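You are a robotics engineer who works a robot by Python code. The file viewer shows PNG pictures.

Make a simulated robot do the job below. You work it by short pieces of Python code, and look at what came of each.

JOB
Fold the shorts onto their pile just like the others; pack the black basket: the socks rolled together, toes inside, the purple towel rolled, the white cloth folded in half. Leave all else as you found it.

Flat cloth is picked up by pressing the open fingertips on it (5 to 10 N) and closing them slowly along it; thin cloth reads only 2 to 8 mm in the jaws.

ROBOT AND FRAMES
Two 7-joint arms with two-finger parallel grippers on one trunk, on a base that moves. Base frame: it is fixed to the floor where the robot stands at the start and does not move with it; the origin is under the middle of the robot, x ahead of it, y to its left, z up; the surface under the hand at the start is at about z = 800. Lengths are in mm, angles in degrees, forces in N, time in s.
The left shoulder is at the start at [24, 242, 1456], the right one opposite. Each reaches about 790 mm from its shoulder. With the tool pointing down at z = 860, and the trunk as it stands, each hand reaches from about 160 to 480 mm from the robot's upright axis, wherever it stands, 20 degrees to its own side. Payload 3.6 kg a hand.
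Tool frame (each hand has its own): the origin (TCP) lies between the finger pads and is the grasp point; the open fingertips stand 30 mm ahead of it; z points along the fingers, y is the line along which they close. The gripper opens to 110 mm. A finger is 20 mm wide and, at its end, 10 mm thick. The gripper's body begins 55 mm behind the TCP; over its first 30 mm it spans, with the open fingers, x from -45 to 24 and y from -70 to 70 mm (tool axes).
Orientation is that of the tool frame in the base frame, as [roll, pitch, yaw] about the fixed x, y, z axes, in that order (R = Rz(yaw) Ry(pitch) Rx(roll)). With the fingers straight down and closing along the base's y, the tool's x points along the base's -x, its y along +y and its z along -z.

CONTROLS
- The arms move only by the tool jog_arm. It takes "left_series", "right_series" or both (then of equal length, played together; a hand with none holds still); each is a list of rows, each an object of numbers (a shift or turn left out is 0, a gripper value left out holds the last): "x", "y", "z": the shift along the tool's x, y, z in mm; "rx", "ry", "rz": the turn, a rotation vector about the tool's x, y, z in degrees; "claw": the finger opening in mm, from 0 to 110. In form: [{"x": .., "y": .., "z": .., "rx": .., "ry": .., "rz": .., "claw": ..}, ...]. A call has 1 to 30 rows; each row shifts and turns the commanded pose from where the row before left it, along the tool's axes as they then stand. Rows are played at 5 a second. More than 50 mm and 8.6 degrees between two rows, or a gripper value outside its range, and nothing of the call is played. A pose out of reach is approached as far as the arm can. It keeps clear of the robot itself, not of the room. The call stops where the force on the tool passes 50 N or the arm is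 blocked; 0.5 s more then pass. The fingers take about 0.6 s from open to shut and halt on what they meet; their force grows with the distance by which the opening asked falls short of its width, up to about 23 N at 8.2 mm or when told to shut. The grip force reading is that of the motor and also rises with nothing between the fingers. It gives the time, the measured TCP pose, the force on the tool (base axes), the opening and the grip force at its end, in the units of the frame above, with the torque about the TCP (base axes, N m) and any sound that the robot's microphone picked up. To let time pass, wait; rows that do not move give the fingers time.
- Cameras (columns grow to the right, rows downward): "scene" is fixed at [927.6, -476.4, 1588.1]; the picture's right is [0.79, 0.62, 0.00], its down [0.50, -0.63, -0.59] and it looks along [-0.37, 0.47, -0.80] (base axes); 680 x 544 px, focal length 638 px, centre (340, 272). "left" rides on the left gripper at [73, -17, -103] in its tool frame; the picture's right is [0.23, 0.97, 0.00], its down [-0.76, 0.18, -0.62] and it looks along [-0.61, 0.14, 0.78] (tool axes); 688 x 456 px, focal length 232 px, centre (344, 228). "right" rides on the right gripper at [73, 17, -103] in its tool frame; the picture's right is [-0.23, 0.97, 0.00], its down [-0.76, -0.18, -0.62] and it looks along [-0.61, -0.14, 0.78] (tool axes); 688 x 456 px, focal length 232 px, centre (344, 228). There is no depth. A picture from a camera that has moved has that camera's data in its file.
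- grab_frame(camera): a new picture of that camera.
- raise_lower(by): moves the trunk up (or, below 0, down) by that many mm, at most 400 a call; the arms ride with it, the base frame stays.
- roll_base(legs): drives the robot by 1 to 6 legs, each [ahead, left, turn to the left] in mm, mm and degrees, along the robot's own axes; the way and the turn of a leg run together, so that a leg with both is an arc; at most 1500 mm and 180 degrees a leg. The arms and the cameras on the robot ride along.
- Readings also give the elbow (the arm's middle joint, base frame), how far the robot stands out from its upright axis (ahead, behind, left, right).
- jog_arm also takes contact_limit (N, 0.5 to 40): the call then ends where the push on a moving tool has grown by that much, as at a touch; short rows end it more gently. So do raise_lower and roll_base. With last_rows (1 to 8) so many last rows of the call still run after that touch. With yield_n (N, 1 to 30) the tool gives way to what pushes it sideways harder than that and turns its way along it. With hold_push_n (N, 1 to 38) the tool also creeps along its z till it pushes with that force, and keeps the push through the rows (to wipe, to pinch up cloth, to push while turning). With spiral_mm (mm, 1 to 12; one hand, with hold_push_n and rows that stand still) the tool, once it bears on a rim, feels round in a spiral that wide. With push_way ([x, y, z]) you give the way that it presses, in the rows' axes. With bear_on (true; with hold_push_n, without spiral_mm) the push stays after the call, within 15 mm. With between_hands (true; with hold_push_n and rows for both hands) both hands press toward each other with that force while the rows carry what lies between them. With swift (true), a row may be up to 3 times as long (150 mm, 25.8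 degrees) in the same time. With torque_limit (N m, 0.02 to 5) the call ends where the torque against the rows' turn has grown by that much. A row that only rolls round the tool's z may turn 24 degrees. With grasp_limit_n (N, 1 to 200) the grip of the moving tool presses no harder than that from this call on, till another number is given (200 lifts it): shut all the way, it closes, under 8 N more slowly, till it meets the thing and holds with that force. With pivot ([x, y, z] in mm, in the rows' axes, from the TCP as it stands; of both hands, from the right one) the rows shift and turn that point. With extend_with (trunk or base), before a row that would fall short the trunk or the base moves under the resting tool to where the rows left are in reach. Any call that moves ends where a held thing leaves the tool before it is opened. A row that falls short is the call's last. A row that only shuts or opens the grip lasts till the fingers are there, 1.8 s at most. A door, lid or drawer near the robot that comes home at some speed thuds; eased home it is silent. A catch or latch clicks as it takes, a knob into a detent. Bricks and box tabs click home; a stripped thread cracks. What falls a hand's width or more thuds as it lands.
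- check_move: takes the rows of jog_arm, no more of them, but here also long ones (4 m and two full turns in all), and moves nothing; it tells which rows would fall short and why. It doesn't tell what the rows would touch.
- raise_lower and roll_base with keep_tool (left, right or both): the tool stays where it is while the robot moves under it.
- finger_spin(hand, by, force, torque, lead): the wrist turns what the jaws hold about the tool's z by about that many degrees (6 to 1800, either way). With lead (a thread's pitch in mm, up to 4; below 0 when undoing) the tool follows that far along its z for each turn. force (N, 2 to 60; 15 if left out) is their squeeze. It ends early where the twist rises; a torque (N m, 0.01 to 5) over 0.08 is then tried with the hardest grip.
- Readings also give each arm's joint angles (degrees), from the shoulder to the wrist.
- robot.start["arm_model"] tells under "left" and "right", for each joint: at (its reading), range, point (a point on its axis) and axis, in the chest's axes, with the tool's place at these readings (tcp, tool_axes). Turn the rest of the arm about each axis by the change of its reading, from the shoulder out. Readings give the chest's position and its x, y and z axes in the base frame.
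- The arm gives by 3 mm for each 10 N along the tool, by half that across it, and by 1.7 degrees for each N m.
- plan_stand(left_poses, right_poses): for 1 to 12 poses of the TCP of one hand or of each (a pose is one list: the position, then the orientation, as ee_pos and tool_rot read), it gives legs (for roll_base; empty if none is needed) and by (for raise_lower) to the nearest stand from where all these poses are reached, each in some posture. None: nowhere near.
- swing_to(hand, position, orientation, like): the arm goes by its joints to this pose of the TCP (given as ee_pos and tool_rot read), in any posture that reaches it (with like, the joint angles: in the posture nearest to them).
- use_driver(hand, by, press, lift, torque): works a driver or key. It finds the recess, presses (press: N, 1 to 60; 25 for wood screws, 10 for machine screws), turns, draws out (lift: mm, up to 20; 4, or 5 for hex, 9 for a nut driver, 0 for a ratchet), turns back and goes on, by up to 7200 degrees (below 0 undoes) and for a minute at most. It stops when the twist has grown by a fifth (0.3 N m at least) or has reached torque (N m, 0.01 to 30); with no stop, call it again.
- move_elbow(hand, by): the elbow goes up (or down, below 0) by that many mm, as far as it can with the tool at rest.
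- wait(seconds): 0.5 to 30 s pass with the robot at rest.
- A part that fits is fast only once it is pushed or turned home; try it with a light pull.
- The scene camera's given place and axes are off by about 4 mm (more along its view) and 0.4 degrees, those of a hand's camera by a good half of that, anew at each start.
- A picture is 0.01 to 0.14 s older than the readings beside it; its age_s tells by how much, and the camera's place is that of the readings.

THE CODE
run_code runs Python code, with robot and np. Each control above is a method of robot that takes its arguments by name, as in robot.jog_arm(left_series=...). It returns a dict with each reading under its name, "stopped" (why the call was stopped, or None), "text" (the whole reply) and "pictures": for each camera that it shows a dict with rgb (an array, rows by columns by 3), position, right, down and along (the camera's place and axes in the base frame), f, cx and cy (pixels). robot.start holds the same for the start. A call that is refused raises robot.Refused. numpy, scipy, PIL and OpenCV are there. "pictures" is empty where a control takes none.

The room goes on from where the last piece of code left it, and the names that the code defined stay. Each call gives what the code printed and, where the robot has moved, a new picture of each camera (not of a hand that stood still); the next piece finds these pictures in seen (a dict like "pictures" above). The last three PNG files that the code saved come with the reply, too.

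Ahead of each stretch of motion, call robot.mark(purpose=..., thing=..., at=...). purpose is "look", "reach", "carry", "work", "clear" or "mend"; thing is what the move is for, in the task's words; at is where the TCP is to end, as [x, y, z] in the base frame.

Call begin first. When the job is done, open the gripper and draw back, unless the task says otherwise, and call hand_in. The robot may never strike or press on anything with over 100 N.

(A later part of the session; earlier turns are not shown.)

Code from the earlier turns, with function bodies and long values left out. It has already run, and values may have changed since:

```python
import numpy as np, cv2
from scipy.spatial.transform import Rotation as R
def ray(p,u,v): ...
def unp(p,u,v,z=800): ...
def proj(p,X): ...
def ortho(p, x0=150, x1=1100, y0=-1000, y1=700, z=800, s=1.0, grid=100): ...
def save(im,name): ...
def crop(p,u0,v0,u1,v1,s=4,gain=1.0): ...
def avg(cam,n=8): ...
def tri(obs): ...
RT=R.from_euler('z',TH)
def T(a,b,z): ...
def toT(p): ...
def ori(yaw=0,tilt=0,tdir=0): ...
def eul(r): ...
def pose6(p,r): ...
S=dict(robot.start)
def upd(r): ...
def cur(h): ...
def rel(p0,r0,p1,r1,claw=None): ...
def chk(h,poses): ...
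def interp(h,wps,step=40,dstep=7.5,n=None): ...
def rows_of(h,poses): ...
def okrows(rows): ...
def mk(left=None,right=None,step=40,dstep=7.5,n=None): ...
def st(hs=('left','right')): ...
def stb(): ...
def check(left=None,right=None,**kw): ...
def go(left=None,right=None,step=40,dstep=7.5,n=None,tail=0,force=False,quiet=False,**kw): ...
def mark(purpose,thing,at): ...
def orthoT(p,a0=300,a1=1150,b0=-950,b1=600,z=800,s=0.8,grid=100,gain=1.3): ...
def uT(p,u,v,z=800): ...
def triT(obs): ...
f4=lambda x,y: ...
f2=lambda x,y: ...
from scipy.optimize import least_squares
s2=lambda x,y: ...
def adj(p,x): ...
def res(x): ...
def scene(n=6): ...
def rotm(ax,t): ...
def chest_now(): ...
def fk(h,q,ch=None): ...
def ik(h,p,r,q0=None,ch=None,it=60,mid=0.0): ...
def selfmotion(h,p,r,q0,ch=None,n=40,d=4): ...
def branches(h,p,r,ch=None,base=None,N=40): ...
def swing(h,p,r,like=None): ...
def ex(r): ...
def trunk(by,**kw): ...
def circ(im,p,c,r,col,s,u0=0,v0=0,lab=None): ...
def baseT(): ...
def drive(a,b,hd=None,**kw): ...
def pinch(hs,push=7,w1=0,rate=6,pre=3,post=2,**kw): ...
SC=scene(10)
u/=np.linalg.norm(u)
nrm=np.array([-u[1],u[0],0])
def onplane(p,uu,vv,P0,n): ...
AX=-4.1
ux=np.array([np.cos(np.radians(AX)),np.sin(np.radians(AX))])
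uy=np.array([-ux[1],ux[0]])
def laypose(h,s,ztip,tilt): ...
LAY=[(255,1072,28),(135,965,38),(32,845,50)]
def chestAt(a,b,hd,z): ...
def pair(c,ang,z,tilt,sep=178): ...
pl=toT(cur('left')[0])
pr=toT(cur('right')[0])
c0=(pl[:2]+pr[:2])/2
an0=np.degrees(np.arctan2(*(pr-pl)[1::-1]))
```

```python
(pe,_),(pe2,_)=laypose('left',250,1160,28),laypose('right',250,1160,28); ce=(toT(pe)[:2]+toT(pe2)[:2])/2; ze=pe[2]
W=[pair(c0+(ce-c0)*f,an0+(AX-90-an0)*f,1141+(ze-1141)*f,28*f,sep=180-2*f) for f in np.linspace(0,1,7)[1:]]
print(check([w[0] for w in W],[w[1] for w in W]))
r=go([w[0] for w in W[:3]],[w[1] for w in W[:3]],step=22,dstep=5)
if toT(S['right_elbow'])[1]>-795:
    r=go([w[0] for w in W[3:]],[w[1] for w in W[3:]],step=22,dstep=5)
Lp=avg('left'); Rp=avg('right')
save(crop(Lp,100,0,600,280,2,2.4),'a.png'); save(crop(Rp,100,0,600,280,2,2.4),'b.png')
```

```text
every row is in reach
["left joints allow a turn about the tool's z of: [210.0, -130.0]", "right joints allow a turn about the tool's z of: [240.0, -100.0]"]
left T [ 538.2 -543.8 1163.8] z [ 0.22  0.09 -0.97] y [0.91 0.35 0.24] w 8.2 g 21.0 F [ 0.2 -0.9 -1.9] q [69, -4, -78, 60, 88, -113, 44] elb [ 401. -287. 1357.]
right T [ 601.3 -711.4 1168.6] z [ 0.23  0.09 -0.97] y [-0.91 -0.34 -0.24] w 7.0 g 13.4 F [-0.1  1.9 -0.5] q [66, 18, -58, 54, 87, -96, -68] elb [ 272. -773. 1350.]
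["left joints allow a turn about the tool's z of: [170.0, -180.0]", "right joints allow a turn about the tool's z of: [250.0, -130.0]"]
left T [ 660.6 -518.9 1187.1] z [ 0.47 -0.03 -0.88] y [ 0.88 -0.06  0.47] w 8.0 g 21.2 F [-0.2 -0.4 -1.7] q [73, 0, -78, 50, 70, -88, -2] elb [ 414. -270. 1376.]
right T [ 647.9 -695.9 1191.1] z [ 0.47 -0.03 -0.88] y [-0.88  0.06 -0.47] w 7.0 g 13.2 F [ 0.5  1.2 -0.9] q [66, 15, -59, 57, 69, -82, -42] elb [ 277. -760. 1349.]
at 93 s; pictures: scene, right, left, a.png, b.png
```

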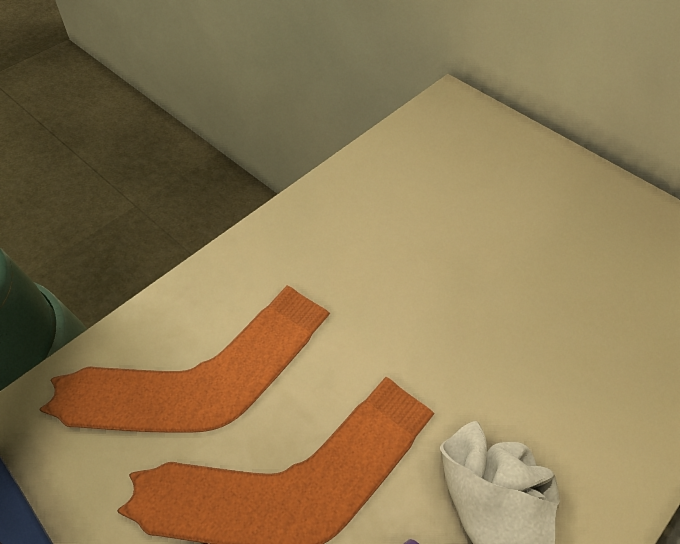

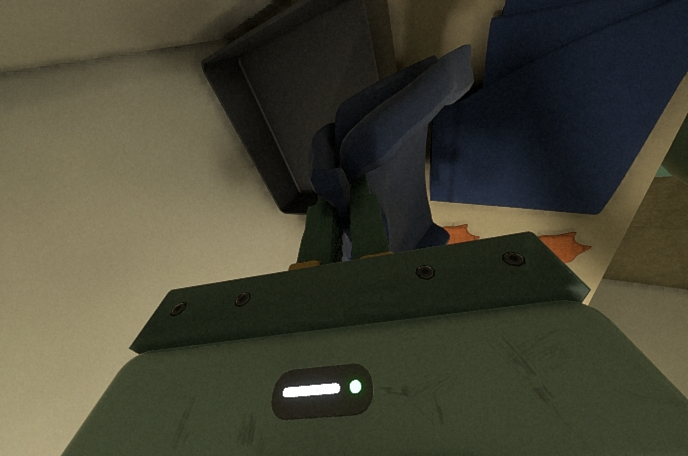

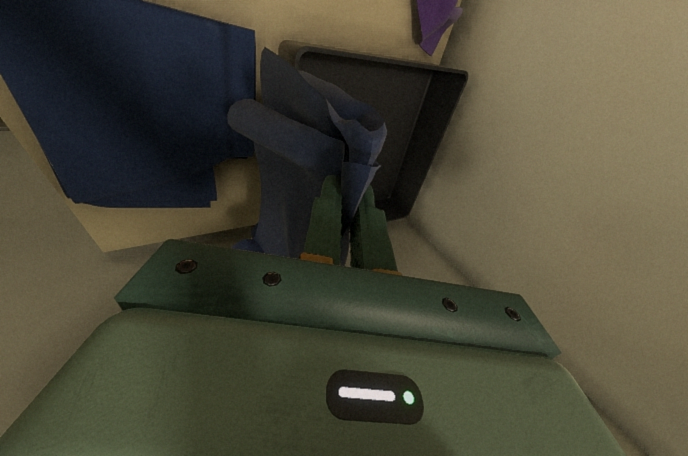

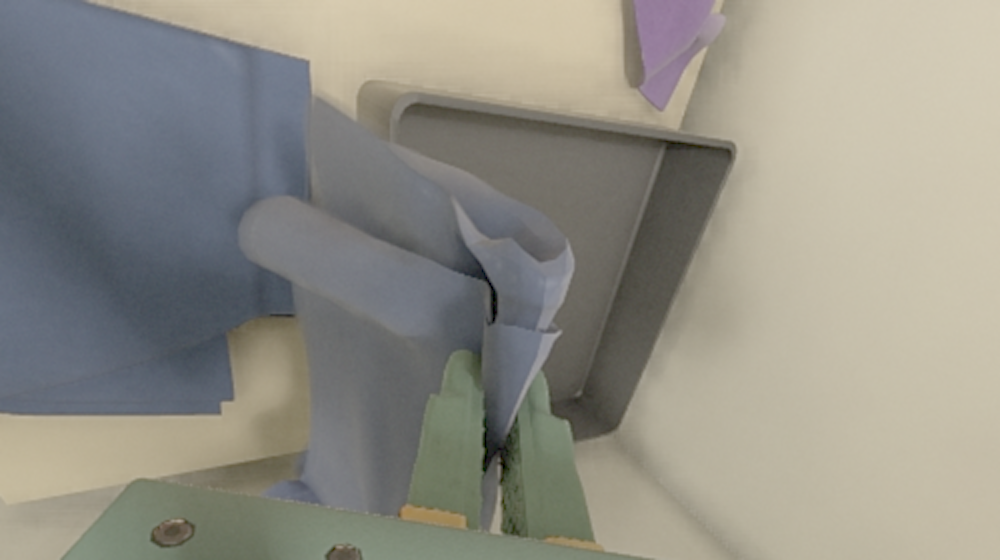

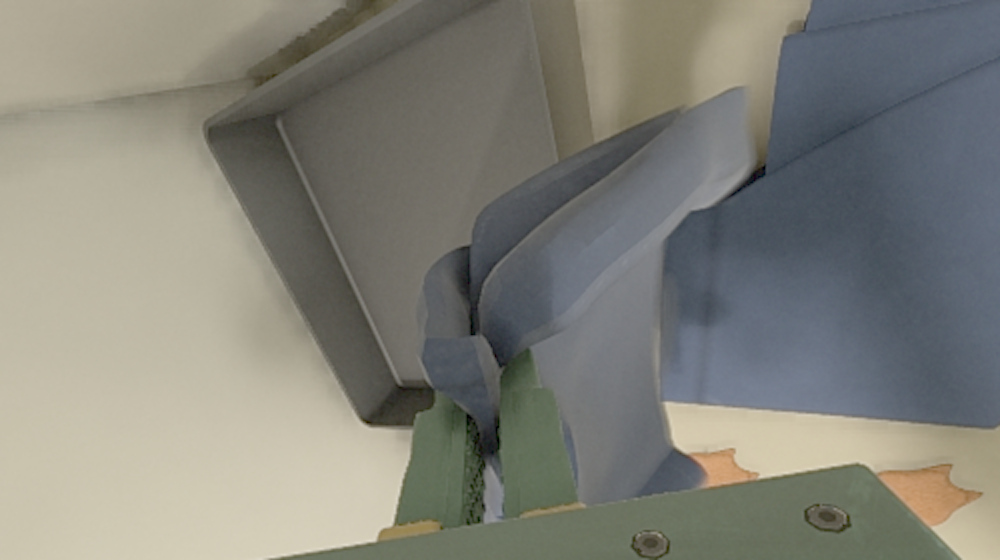

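```python
gl=lambda x,y:(Lp,100+(x+.5)/2-.5,(y+.5)/2-.5); gr=lambda x,y:(Rp,100+(x+.5)/2-.5,(y+.5)/2-.5)
print('roll end',triT([gl(255,222),gr(695,475)])); print('outer corner',triT([gl(266,494),gr(742,88)]))
print('pile far left',triT([gl(309,61),gr(662,402)]),uT(*gl(309,61),829),uT(*gr(662,402),829)); print('near left',uT(*gr(997,427),829)); print('hem corner',triT([gl(233,399),gr(786,39)]))
print('basket rim far right',triT([gl(616,430),gr(205,127)]),'far left',triT([gl(735,145),gr(364,424)]),'floor far right',triT([gl(581,396),gr(277,119)]),'floor far left',triT([gl(665,143),gr(400,384)]))
print('rim near left',uT(*gl(402,95),890), 'floor near right',uT(*gr(528,0),803))
```

```text
roll end (array([ 629.3, -519.8, 1004.5]), [[2.6, 0.4], [1.7, 0.2]])
outer corner (array([ 610. , -738.9,  968.3]), [[0.4, -0.0], [0.8, -0.1]])
pile far left (array([ 694.6, -463.7,  828.2]), [[1.4, 0.4], [0.9, 0.0]]) [ 692.6 -463.5  829. ] [ 696.2 -464.1  829. ]
near left [ 432.8 -446.3  829. ]
hem corner (array([ 600.2, -745.9,  816.1]), [[0.3, -0.0], [0.5, -0.1]])
basket rim far right (array([1108.1, -836.6,  890.8]), [[1.3, 0.6], [2.1, -0.5]]) far left (array([1095.8, -464.1,  897.2]), [[3.7, 1.3], [2.5, -1.0]]) floor far right (array([1098.5, -828.2,  805.5]), [[1.0, 0.4], [1.5, -0.4]]) floor far left (array([1085.5, -478.4,  811.7]), [[2.5, 0.8], [1.8, -0.6]])
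rim near left [ 739.8 -469.2  890. ] floor near right [ 779.1 -824.3  803. ]
at 93 s; pictures: none, as the robot has not moved
```

```python
mark('carry','the shorts',laypose('left',38,848,50)[0])
r=go([laypose('left',264,1160,26)],[laypose('right',264,1160,26)],step=20,quiet=True)
trunk(-68)
PATH=[(252,1076,27),(190,1022,32),(125,957,38),(70,892,45),(38,849,50)]
LW=[laypose('left',*k) for k in PATH]; RW_=[laypose('right',*k) for k in PATH]
print(check(LW,RW_,step=16))
```

```text
["left joints allow a turn about the tool's z of: [160.0, -190.0]", "right joints allow a turn about the tool's z of: [230.0, -120.0]"]
left T [ 676.2 -519.1 1119.4] z [ 0.44 -0.03 -0.9 ] y [ 0.89 -0.07  0.44] w 7.9 g 21.4 F [ 0.2 -1.1 -1.7] q [65, -8, -47, 42, 47, -94, -15] elb [ 395. -301. 1279.]
right T [ 663.8 -696.8 1125.4] z [ 0.43 -0.03 -0.9 ] y [-0.9   0.07 -0.43] w 7.0 g 13.1 F [ 0.8  1.8 -0.7] q [64, 6, -41, 48, 58, -89, -50] elb [ 295. -722. 1273.]
base [  51.5 -392.2    0. ] hd -14.2 chest [  60. -397. 1397.] bow 1.4 trunk [-510.0, 253.0] out [700.0, 320.0, 300.0, 340.0] t 95.2
every row is in reach
at 95 s; pictures: scene, right, left
```

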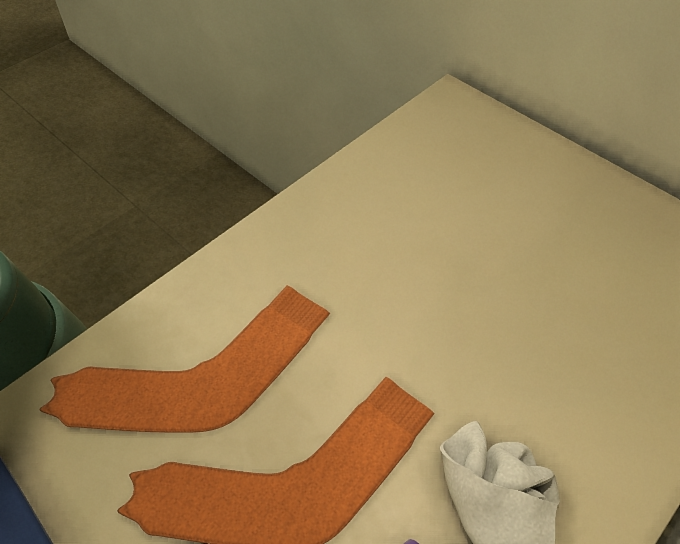

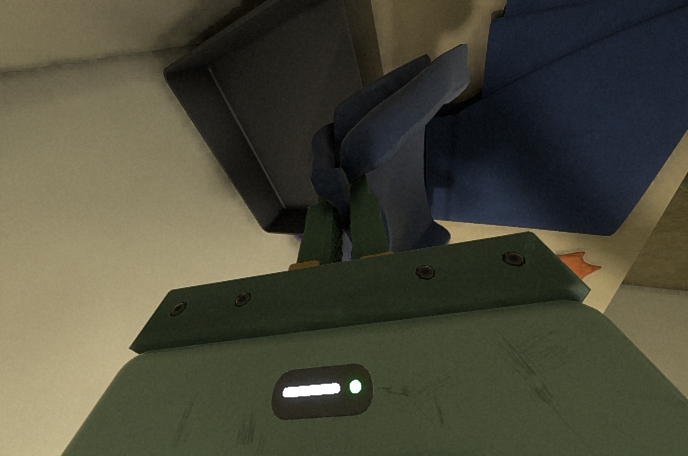

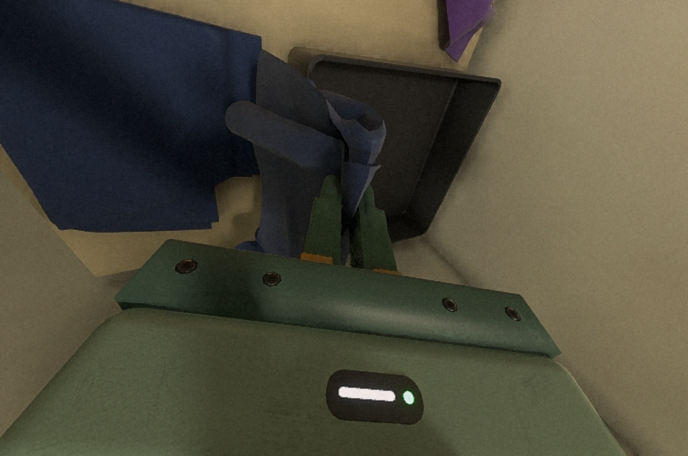

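```python
r=go(LW[:3],RW_[:3],step=16)
Lp=avg('left'); Rp=avg('right')
save(crop(Lp,100,0,600,280,2,2.4),'a.png'); save(crop(Rp,100,0,600,280,2,2.4),'b.png')
```

```text
["left joints allow a turn about the tool's z of: [220.0, -80.0]", "right joints allow a turn about the tool's z of: [120.0, -210.0]"]
left T [ 530.7 -510.3  979.9] z [ 0.61 -0.04 -0.79] y [ 0.79 -0.06  0.61] w 7.9 g 20.8 F [ 0.1 -0.7 -0.6] q [36, 1, -62, 76, 23, -94, 10] elb [ 313. -232. 1145.]
right T [ 518.9 -687.5  984.1] z [ 0.62 -0.04 -0.79] y [-0.78  0.06 -0.62] w 7.0 g 13.3 F [ 0.6  1.7 -0.4] q [28, 26, -45, 90, 35, -70, -36] elb [ 133. -787. 1146.]
at 100 s; pictures: scene, right, left, a.png, b.png
```

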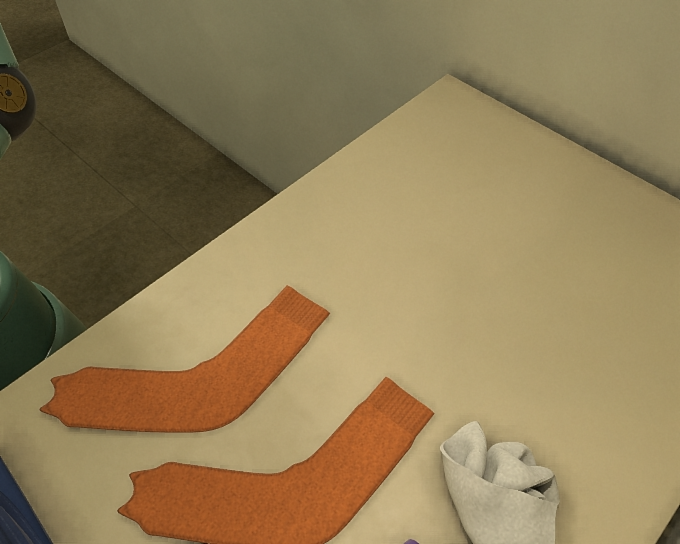

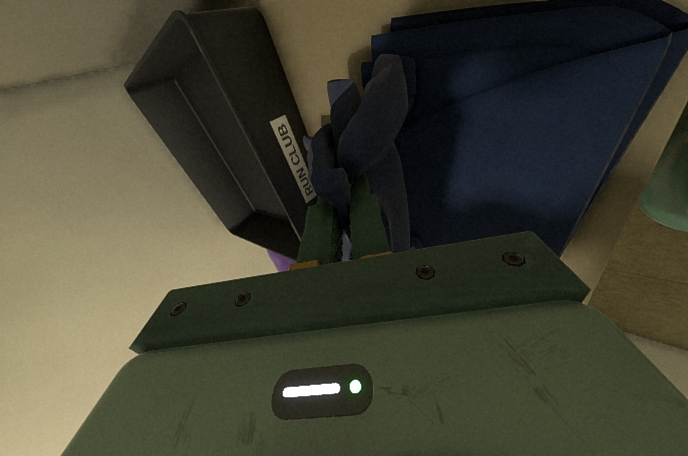

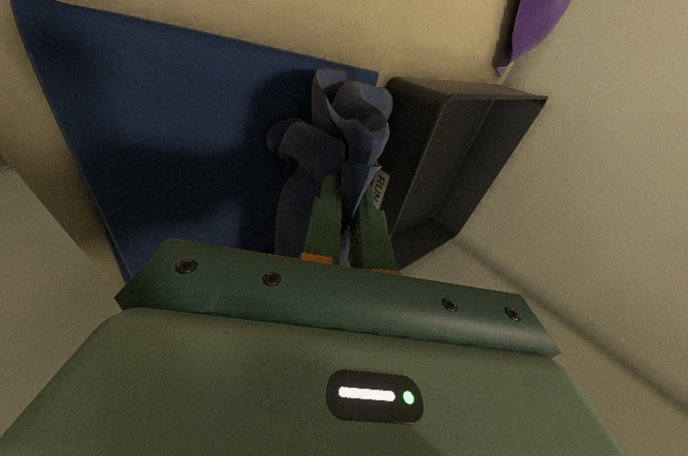

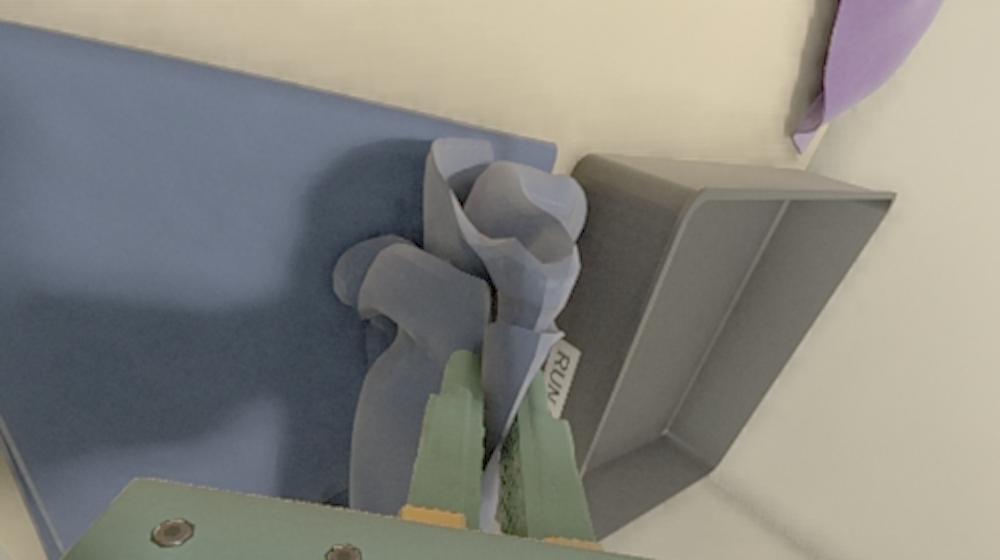

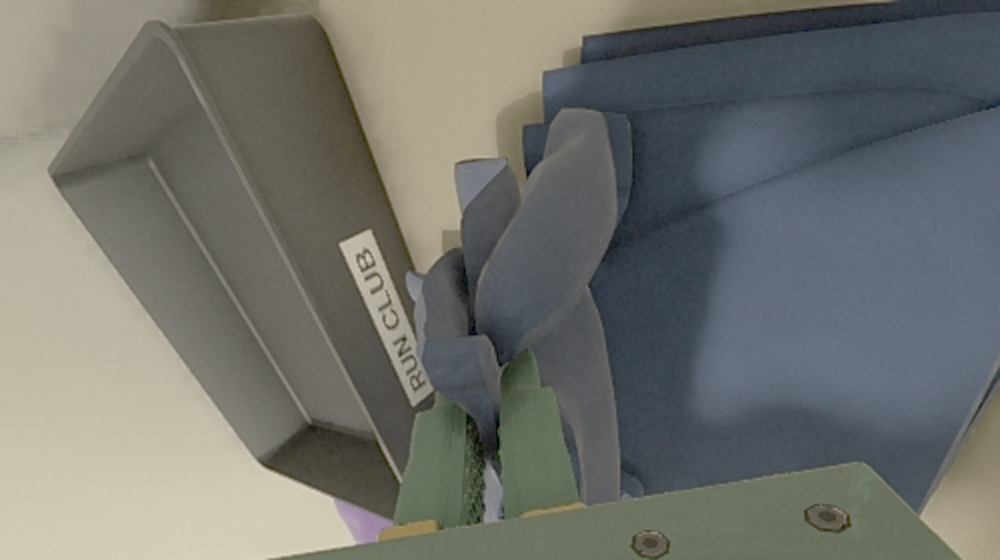

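```python
r=go(LW[3:],RW_[3:],step=16)
Lp=avg('left'); Rp=avg('right')
save(crop(Lp,100,0,600,280,2,2.4),'a.png'); save(crop(Rp,100,0,600,280,2,2.4),'b.png')
```

```text
["left joints allow a turn about the tool's z of: [250.0, -70.0]", "right joints allow a turn about the tool's z of: [120.0, -240.0]"]
left T [ 441.9 -502.7  868.1] z [ 0.77 -0.06 -0.64] y [ 0.64 -0.05  0.77] w 7.9 g 20.8 F [ 0.2 -1.1  0. ] q [25, -1, -78, 63, -6, -82, 32] elb [ 253. -231. 1112.]
right T [ 427.9 -681.5  874.3] z [ 0.76 -0.05 -0.64] y [-0.64  0.04 -0.77] w 7.0 g 12.9 F [ 1.6  2.3 -0.2] q [6, 27, -43, 86, -8, -37, -26] elb [  34. -767. 1111.]
at 103 s; pictures: scene, right, left, a.png, b.png
```

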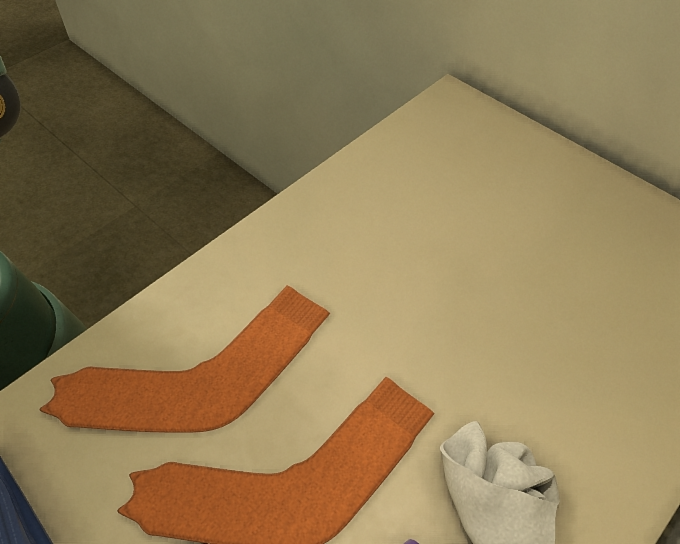

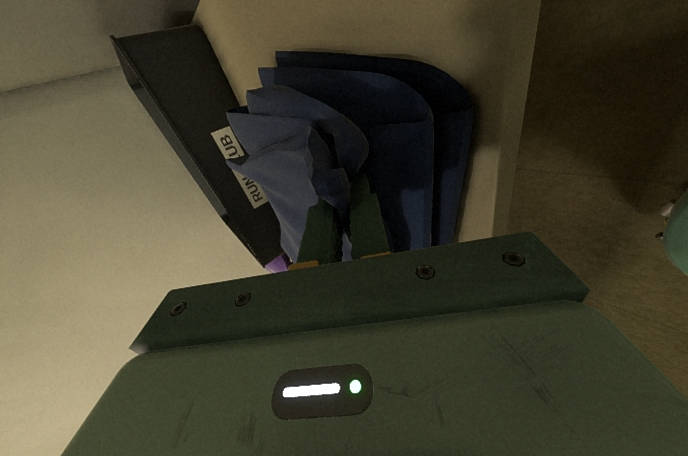

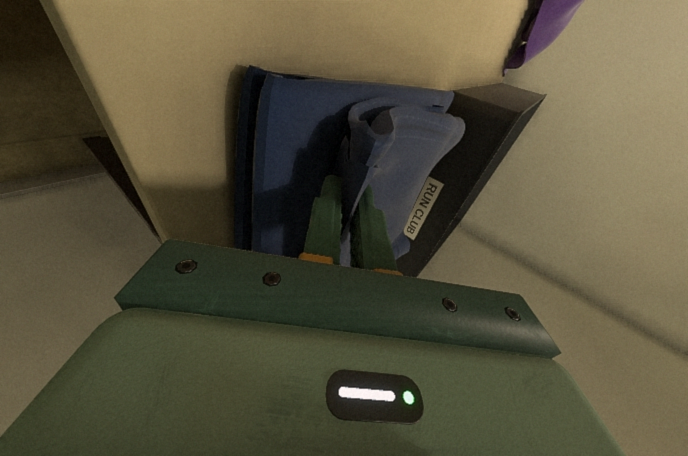

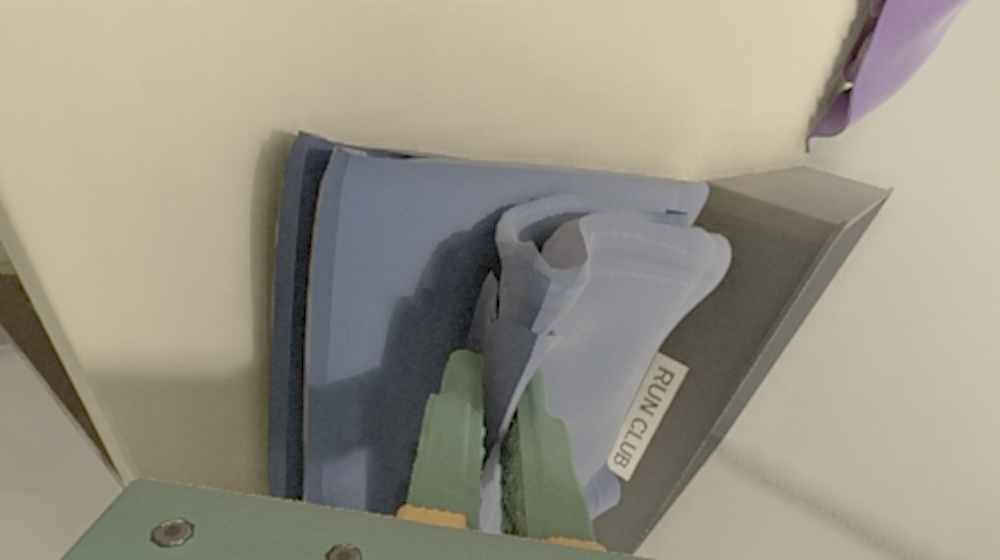

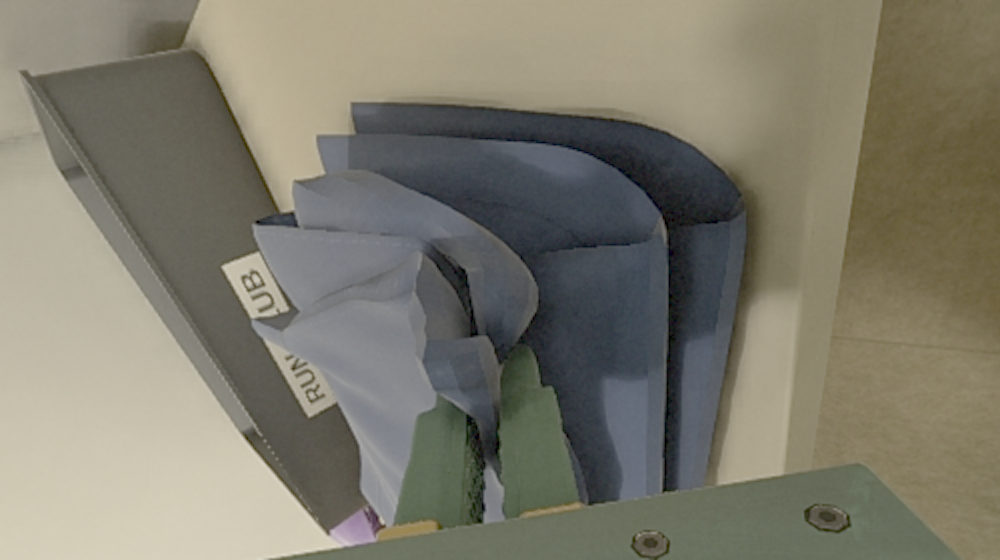

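```python
r=go([laypose('left',26,848,52)],[laypose('right',26,848,52)],step=10,quiet=True)
mark('clear','the shorts',T(400,-480,1010))
LW=[(*laypose('left',22,856,52),30),(*laypose('left',-25,880,50),40),(T(440,-440,1030),ori(-80,12,-4),60)]
RW_=[(*laypose('right',22,856,52),30),(*laypose('right',-25,880,50),40),(T(450,-630,1040),ori(70,12,-4),60)]
r=go(LW[:2],RW_[:2],step=14,quiet=True)
r=go(LW[2:],RW_[2:],step=35)
Lp=avg('left'); Rp=avg('right')
save(orthoT(Lp,350,780,-800,-400,z=842,s=2.2,grid=50,gain=2.2),'a.png');save(orthoT(Rp,350,780,-800,-400,z=842,s=2.2,grid=50,gain=2.2),'b.png')
```

```text
["left joints allow a turn about the tool's z of: [250.0, -70.0]", "right joints allow a turn about the tool's z of: [120.0, -240.0]"]
["left joints allow a turn about the tool's z of: [260.0, -70.0]", "right joints allow a turn about the tool's z of: [130.0, -240.0]"]
["left joints allow a turn about the tool's z of: [220.0, 0.0]", "right joints allow a turn about the tool's z of: [60.0, -180.0]"]
left T [ 440.8 -439.5 1029.1] z [ 0.21 -0.02 -0.98] y [0.96 0.18 0.2 ] w 59.6 g 0.1 F [-0.1  0.1 -0.1] q [16, -6, -32, 104, 50, -142, 20] elb [ 222. -238. 1103.]
right T [ 451.1 -630.9 1039. ] z [ 0.21 -0.02 -0.98] y [-0.92  0.34 -0.2 ] w 59.9 g 0.1 F [ 0.3  0.2 -0.2] q [23, 6, -25, 101, 62, -135, -6] elb [ 149. -691. 1116.]
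at 110 s; pictures: scene, right, left, a.png, b.png
```

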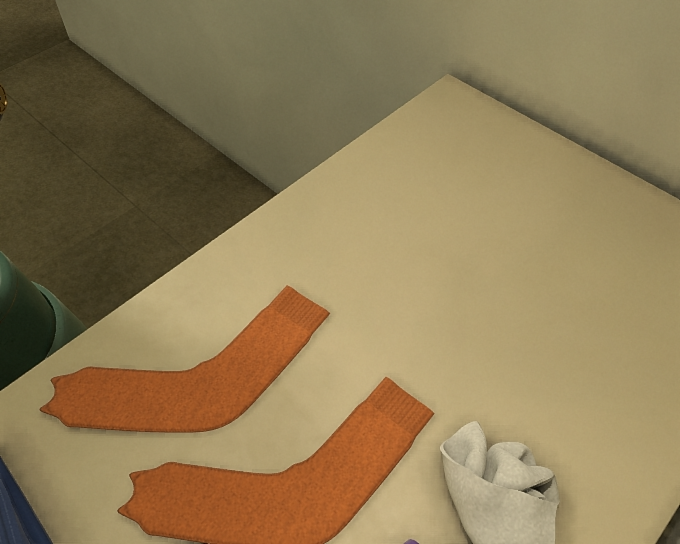

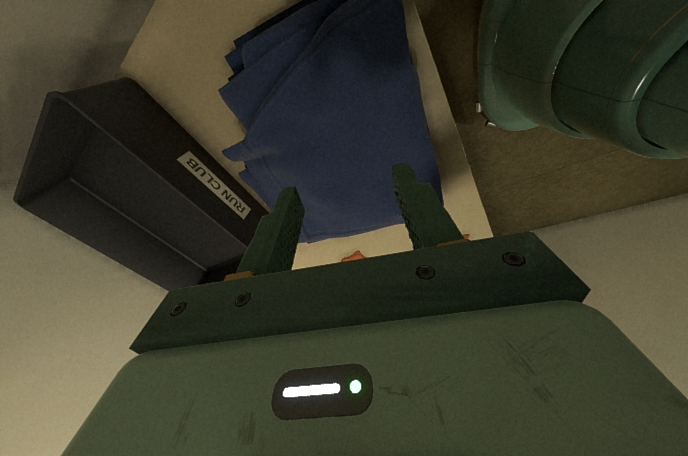

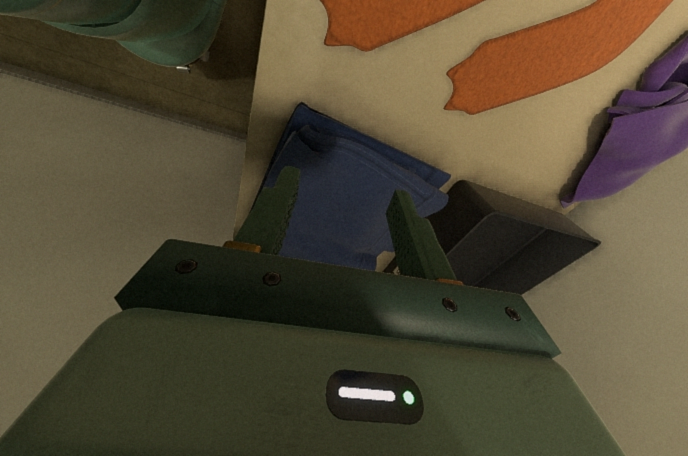

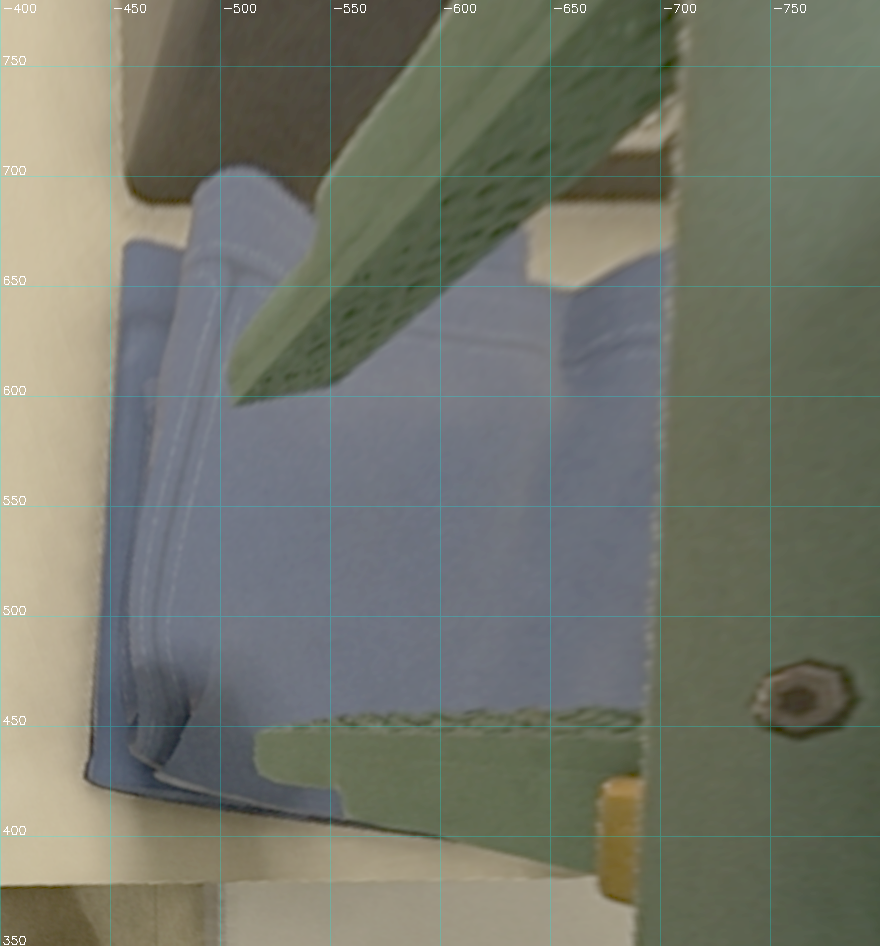

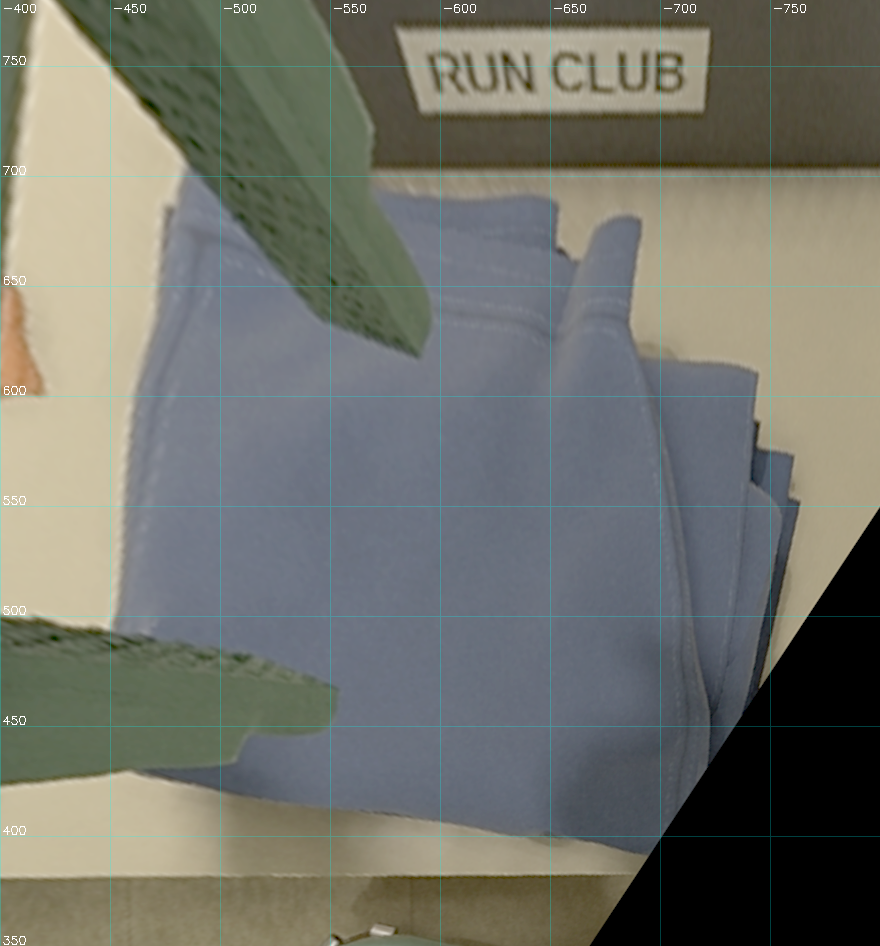

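```python
SC=scene(8)
def omask(p):
    h=cv2.cvtColor(cv2.GaussianBlur(p['rgb'],(3,3),0),cv2.COLOR_RGB2HSV); return ((h[...,0]<17)&(h[...,1]>150)&(h[...,2]>60)).astype('u1')
def contours(p,m,z,minA=1500):
    cs,_=cv2.findContours(m,cv2.RETR_EXTERNAL,cv2.CHAIN_APPROX_NONE); out=[]
    for c in cs:
        if cv2.contourArea(c)<minA: continue
        c=c[:,0]; k=(c[:,1]<m.shape[0]-2)&(c[:,1]>1)&(c[:,0]>1)&(c[:,0]<m.shape[1]-2); out.append(np.array([toT(unp(p,u,v,z))[:2] for u,v in c[k]]))
    return out
cs=sorted(contours(SC,omask(SC),805),key=lambda c:c[:,0].mean()); N_,F_=cs[0],cs[1]
from scipy.spatial import cKDTree
tr=cKDTree(N_); c0=N_.mean(0)
def xf(x,P_): 
    c,s=np.cos(np.radians(x[2])),np.sin(np.radians(x[2])); return (P_-c0)@np.array([[c,s],[-s,c]])+c0+x[:2]
def xfi(x,P_):
    c,s=np.cos(np.radians(x[2])),np.sin(np.radians(x[2])); return (P_-c0-x[:2])@np.array([[c,-s],[s,c]])+c0
sol=least_squares(lambda x:tr.query(xfi(x,F_))[0],[200,-5,-3],loss='soft_l1'); XN=sol.x; print(XN,np.sqrt(np.mean(sol.fun**2)),c0)
im=orthoT(SC,370,900,-450,60,z=805,s=2,grid=50,gain=1.4)
for q in xf(XN,N_)[::3]: cv2.circle(im,(int((60-q[1])*2),int((900-q[0])*2)),1,(0,0,255),-1)
save(im,'a.png')
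```

```text
[193.49644962  -8.85669066  -4.06200886] 0.7255044532040901 [ 542.65740143 -218.01664271]
at 110 s; pictures: a.png
```

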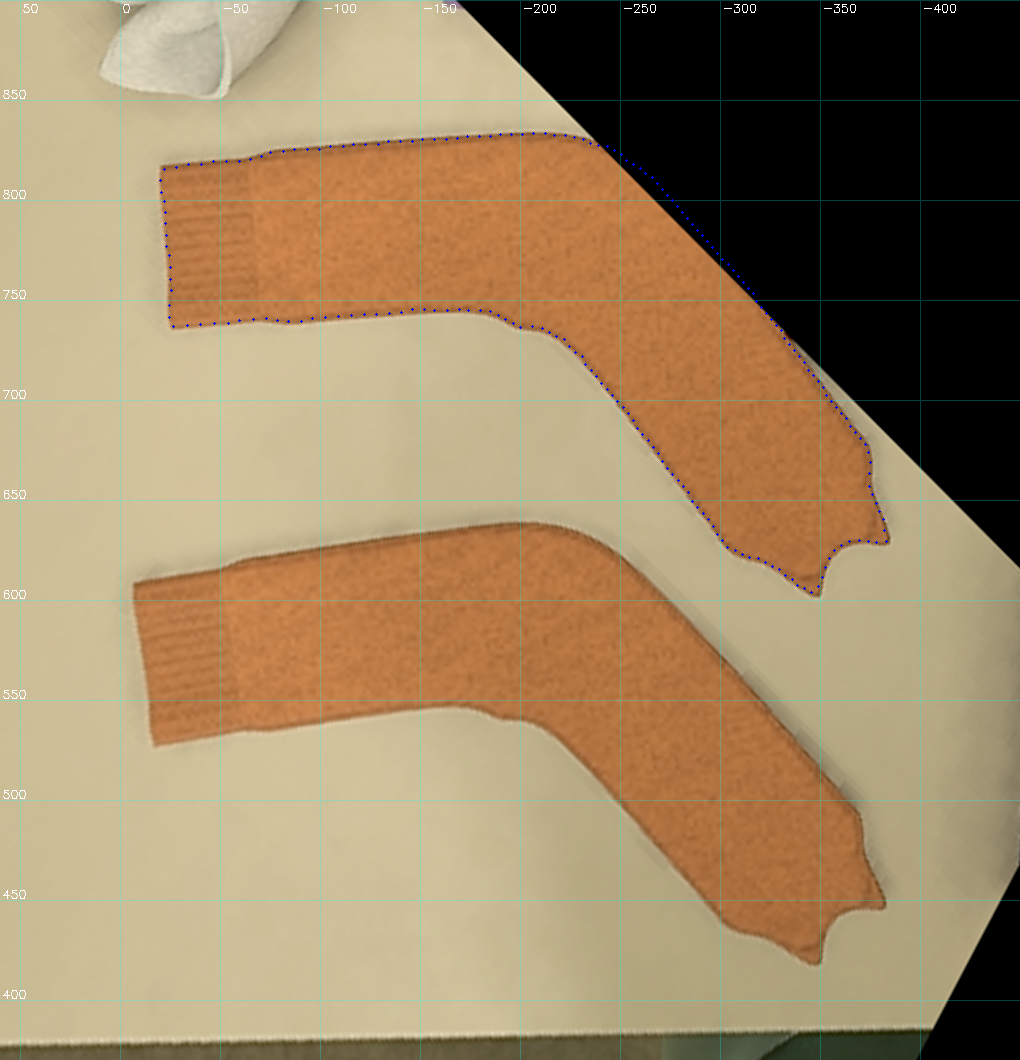

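```python
gL=np.array([577,-85.]); gR=np.array([485,-310.])
mark('reach','the near sock',T(*gR,850))
drive(58,-195,0)
trunk(-105)
r=go(left=[(T(560,-92,885),ori(-83,0),56),(T(*gL,850),ori(-83,0),56)],right=[(T(*gR,885),ori(48,0),56),(T(*gR,854),ori(44,0),56)],step=30)
```

```text
left T [ 445.9 -149.6 1029.2] z [ 0.2   0.03 -0.98] y [0.89 0.4  0.2 ] w 59.6 g 0.0 F [-0.3 -0.1  0.1] q [18, -2, -36, 104, 55, -142, 25] elb [ 197.   12. 1104.]
right T [ 502.3 -332.9 1038.2] z [ 0.21  0.04 -0.98] y [-0.97  0.1  -0.2 ] w 59.9 g 0.0 F [0.5 0.2 0.3] q [23, 6, -25, 101, 62, -135, -6] elb [ 225. -463. 1116.]
base [  54.8 -202.6    0. ] hd 0.2 chest [  66. -202. 1396.] bow 1.5 trunk [-509.0, 254.0] out [490.0, 320.0, 300.0, 330.0] t 112.6
left T [ 445.3 -147.8  925. ] z [ 0.2   0.03 -0.98] y [0.89 0.4  0.2 ] w 59.6 g 0.0 F [-0.   0.4 -0.2] q [18, -3, -36, 107, 54, -145, 26] elb [197.   7. 993.]
right T [ 501.9 -331.4  934.5] z [ 0.21  0.04 -0.98] y [-0.97  0.1  -0.21] w 59.9 g 0.1 F [0.4 0.2 0.1] q [29, 16, -36, 105, 71, -131, 4] elb [ 251. -512. 1023.]
base [  54.9 -202.4    0. ] hd 0.2 chest [  82. -200. 1291.] bow 4.0 trunk [-404.0, 359.0] out [490.0, 320.0, 300.0, 380.0] t 114.4
["left joints allow a turn about the tool's z of: [160.0, -180.0]", "right joints allow a turn about the tool's z of: [80.0, -220.0]"]
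left T [576.9 -86.3 849.6] z [ 0. -0. -1.] y [ 0.99  0.12 -0.  ] w 56.6 g 0.1 F [-0.3  0.4  0.1] q [43, 2, -34, 59, 58, -111, -19] elb [ 315.   37. 1060.]
right T [ 484.9 -309.5  853.9] z [ 0. -0. -1.] y [-0.7   0.72 -0.  ] w 56.9 g 0.1 F [ 0.7 -0.   0.3] q [26, 7, -34, 88, 64, -128, 36] elb [ 241. -463. 1010.]
at 117 s; pictures: scene, right, left
```

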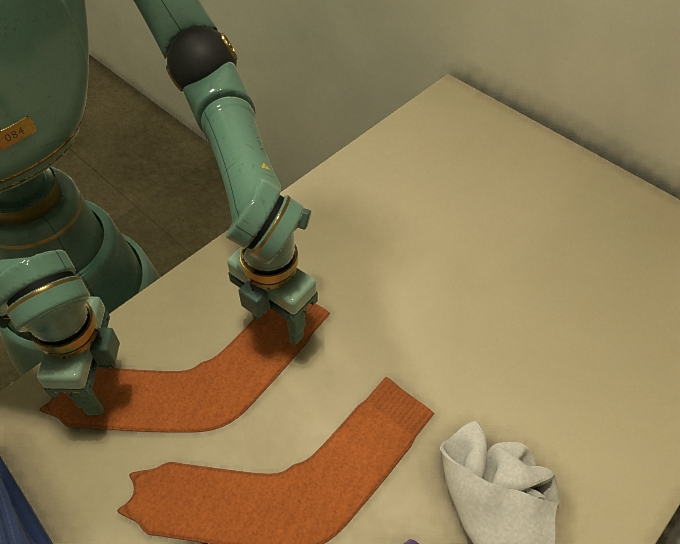

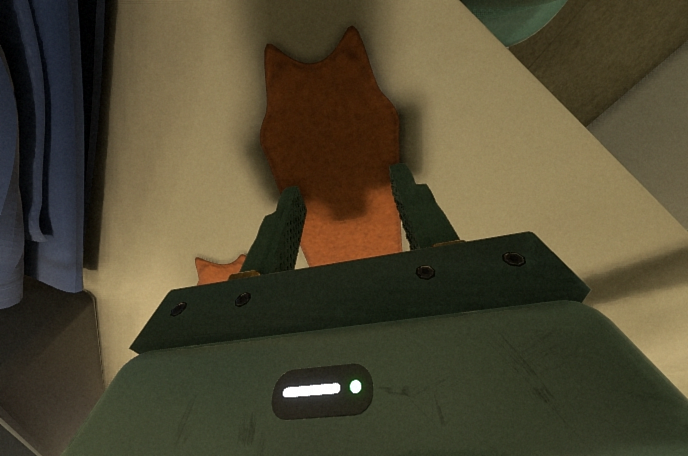

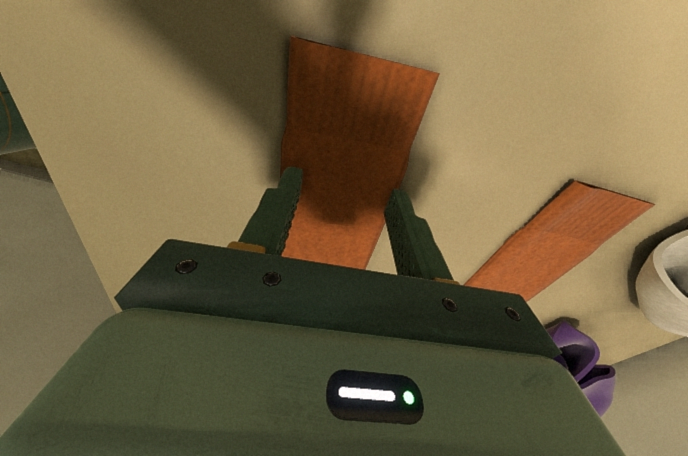

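```python
r=upd(robot.jog_arm(left_series=[{'z':5}]*3+[{'x':0}]*3,right_series=[{'z':5}]*3+[{'x':0}]*3,hold_push_n=6)); ex(r); st()
r=pinch(['left','right'],push=6,pre=0,rate=7,post=1)
tL=xf(XN,gL[None])[0]; tR=xf(XN,gR[None])[0]; print(tL,tR)
mark('carry','the near sock (onto the far sock)',T(*tR,850))
r=go(left=[(T(*(tL-[178,0]),930),ori(-87,0))],right=[(T(*(tR-[178,0]),934),ori(40,0))],step=25)
```

```text
left T [577.2 -86.4 828.9] z [ 0. -0. -1.] y [ 0.99  0.12 -0.  ] w 56.8 g 0.6 F [-0.9  0.4  5.5] q [43, 2, -36, 53, 56, -105, -23] elb [ 317.   33. 1062.]
right T [ 485.3 -308.8  835.3] z [ 0.01  0.   -1.  ] y [-0.69  0.72 -0.  ] w 54.2 g 0.3 F [1.  0.3 5.7] q [26, 7, -35, 85, 60, -122, 32] elb [ 241. -465. 1010.]
left T [577.3 -86.7 829.1] z [ 0. -0. -1.] y [0.99 0.12 0.  ] w 7.1 g 3.1 F [-1.   0.4  5.6] q [43, 1, -36, 53, 56, -105, -23] elb [ 317.   33. 1063.]
right T [ 485.5 -308.9  835.3] z [ 0.  0. -1.] y [-0.69  0.72 -0.  ] w 4.4 g 22.9 F [ 0.6 -0.   5.9] q [26, 7, -35, 84, 60, -122, 33] elb [ 241. -464. 1010.]
[779.83255427 -96.62352647] [ 672.12554849 -314.54140298]
["left joints allow a turn about the tool's z of: [160.0, -190.0]", "right joints allow a turn about the tool's z of: [120.0, -230.0]"]
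left T [601.5 -96.1 926.6] z [-0.  0. -1.] y [ 1.    0.05 -0.  ] w 4.6 g 23.0 F [-0.5 -0.1 -0.1] q [49, -1, -30, 61, 66, -127, -15] elb [ 340.   23. 1088.]
right T [ 494.1 -314.3  931.4] z [-0.01 -0.   -1.  ] y [-0.65  0.76  0.  ] w 4.3 g 22.9 F [ 0.7  0.6 -0.1] q [31, 6, -30, 96, 87, -156, 61] elb [ 264. -457. 1023.]
at 128 s; pictures: scene, right, left
```

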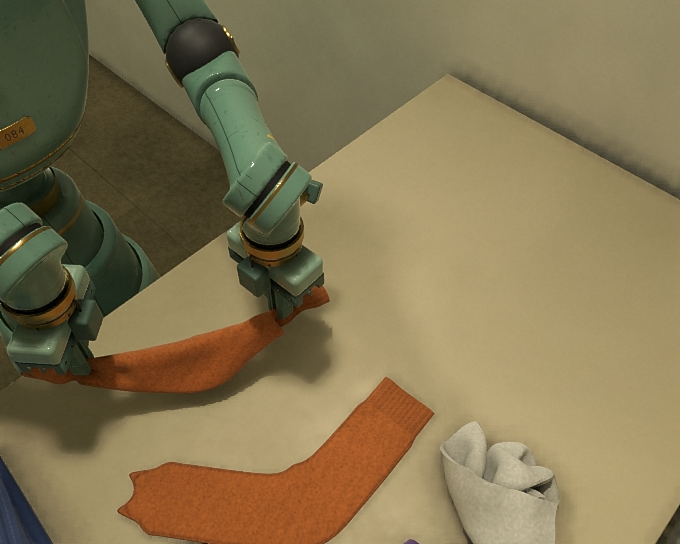

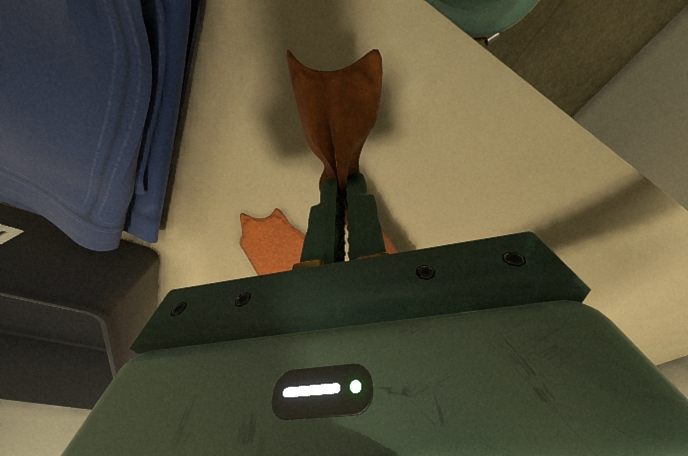

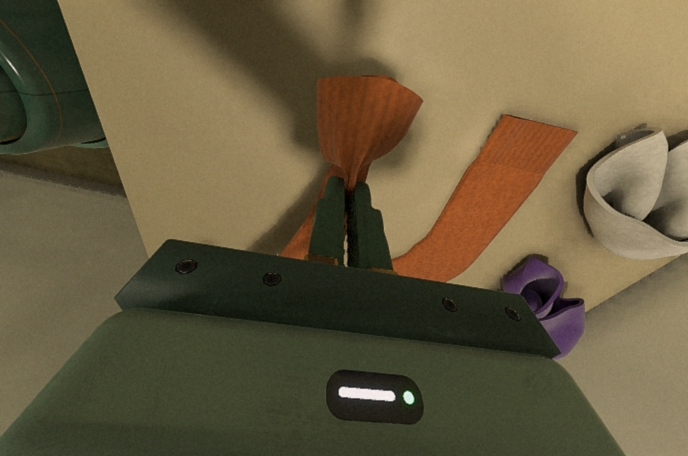

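```python
a0,b0,h0=baseT(); drive(a0+190,b0)
r=go(left=[(T(*(tL+[10,0]),880),ori(-87,0))],right=[(T(*(tR+[10,0]),885),ori(40,0))],step=18)
```

```text
left T [789.9 -96.5 926.6] z [-0.01  0.   -1.  ] y [ 1.    0.06 -0.01] w 4.6 g 22.9 F [-0.4 -0.1  0.2] q [49, -1, -30, 61, 66, -127, -15] elb [ 528.   23. 1088.]
right T [ 683.  -315.1  930.8] z [-0.01 -0.   -1.  ] y [-0.65  0.76  0.  ] w 4.3 g 22.7 F [0.5 0.7 0.1] q [31, 6, -30, 96, 86, -156, 60] elb [ 452. -459. 1022.]
base [ 245.8 -200.4    0. ] hd 0.0 chest [ 271. -201. 1291.] bow 4.1 trunk [-405.0, 358.0] out [600.0, 310.0, 300.0, 320.0] t 132.9
["left joints allow a turn about the tool's z of: [150.0, -210.0]", "right joints allow a turn about the tool's z of: [100.0, -220.0]"]
left T [789.5 -96.4 880.5] z [-0.  0. -1.] y [ 1.    0.05 -0.  ] w 4.6 g 22.6 F [-0.6 -0.1  0.1] q [49, -1, -33, 53, 60, -113, -23] elb [ 527.   22. 1085.]
right T [ 681.6 -314.9  885.2] z [ 0. -0. -1.] y [-0.64  0.77 -0.  ] w 4.3 g 23.1 F [ 0.6  0.7 -0.1] q [29, 8, -34, 90, 72, -136, 46] elb [ 444. -470. 1019.]
at 134 s; pictures: scene, right, left
```

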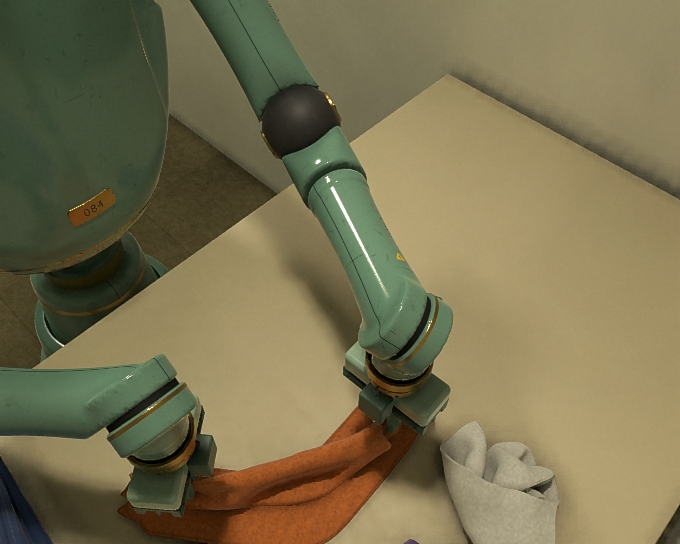

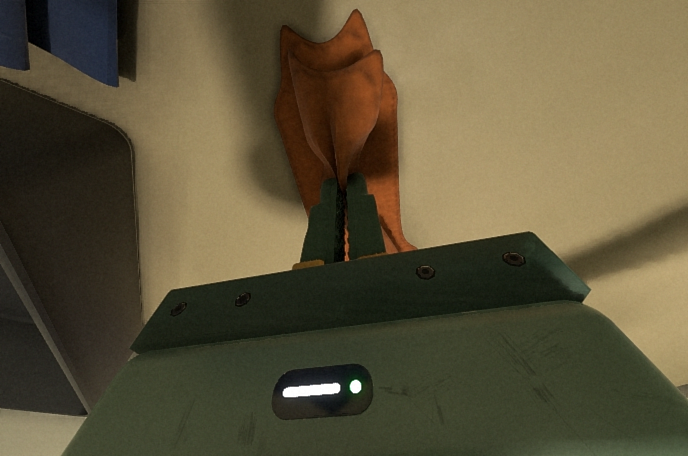

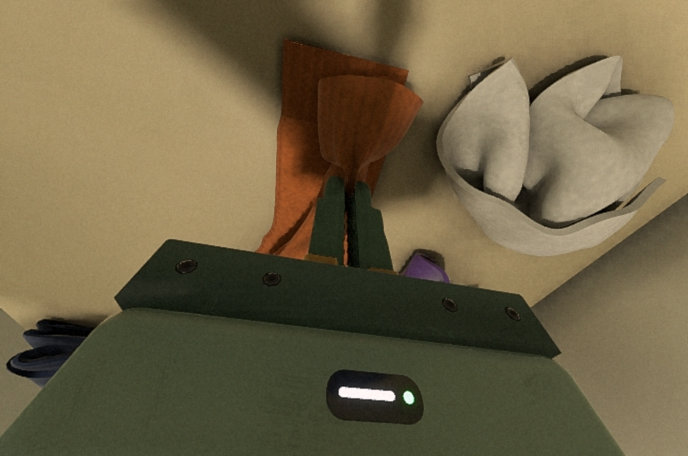

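```python
SC=scene(8); save(crop(SC,110,370,440,544,4,1.5),'a.png'); save(orthoT(SC,560,900,-420,20,z=810,s=2.4,grid=50,gain=1.4),'b.png')
```

```text
at 134 s; pictures: a.png, b.png
```

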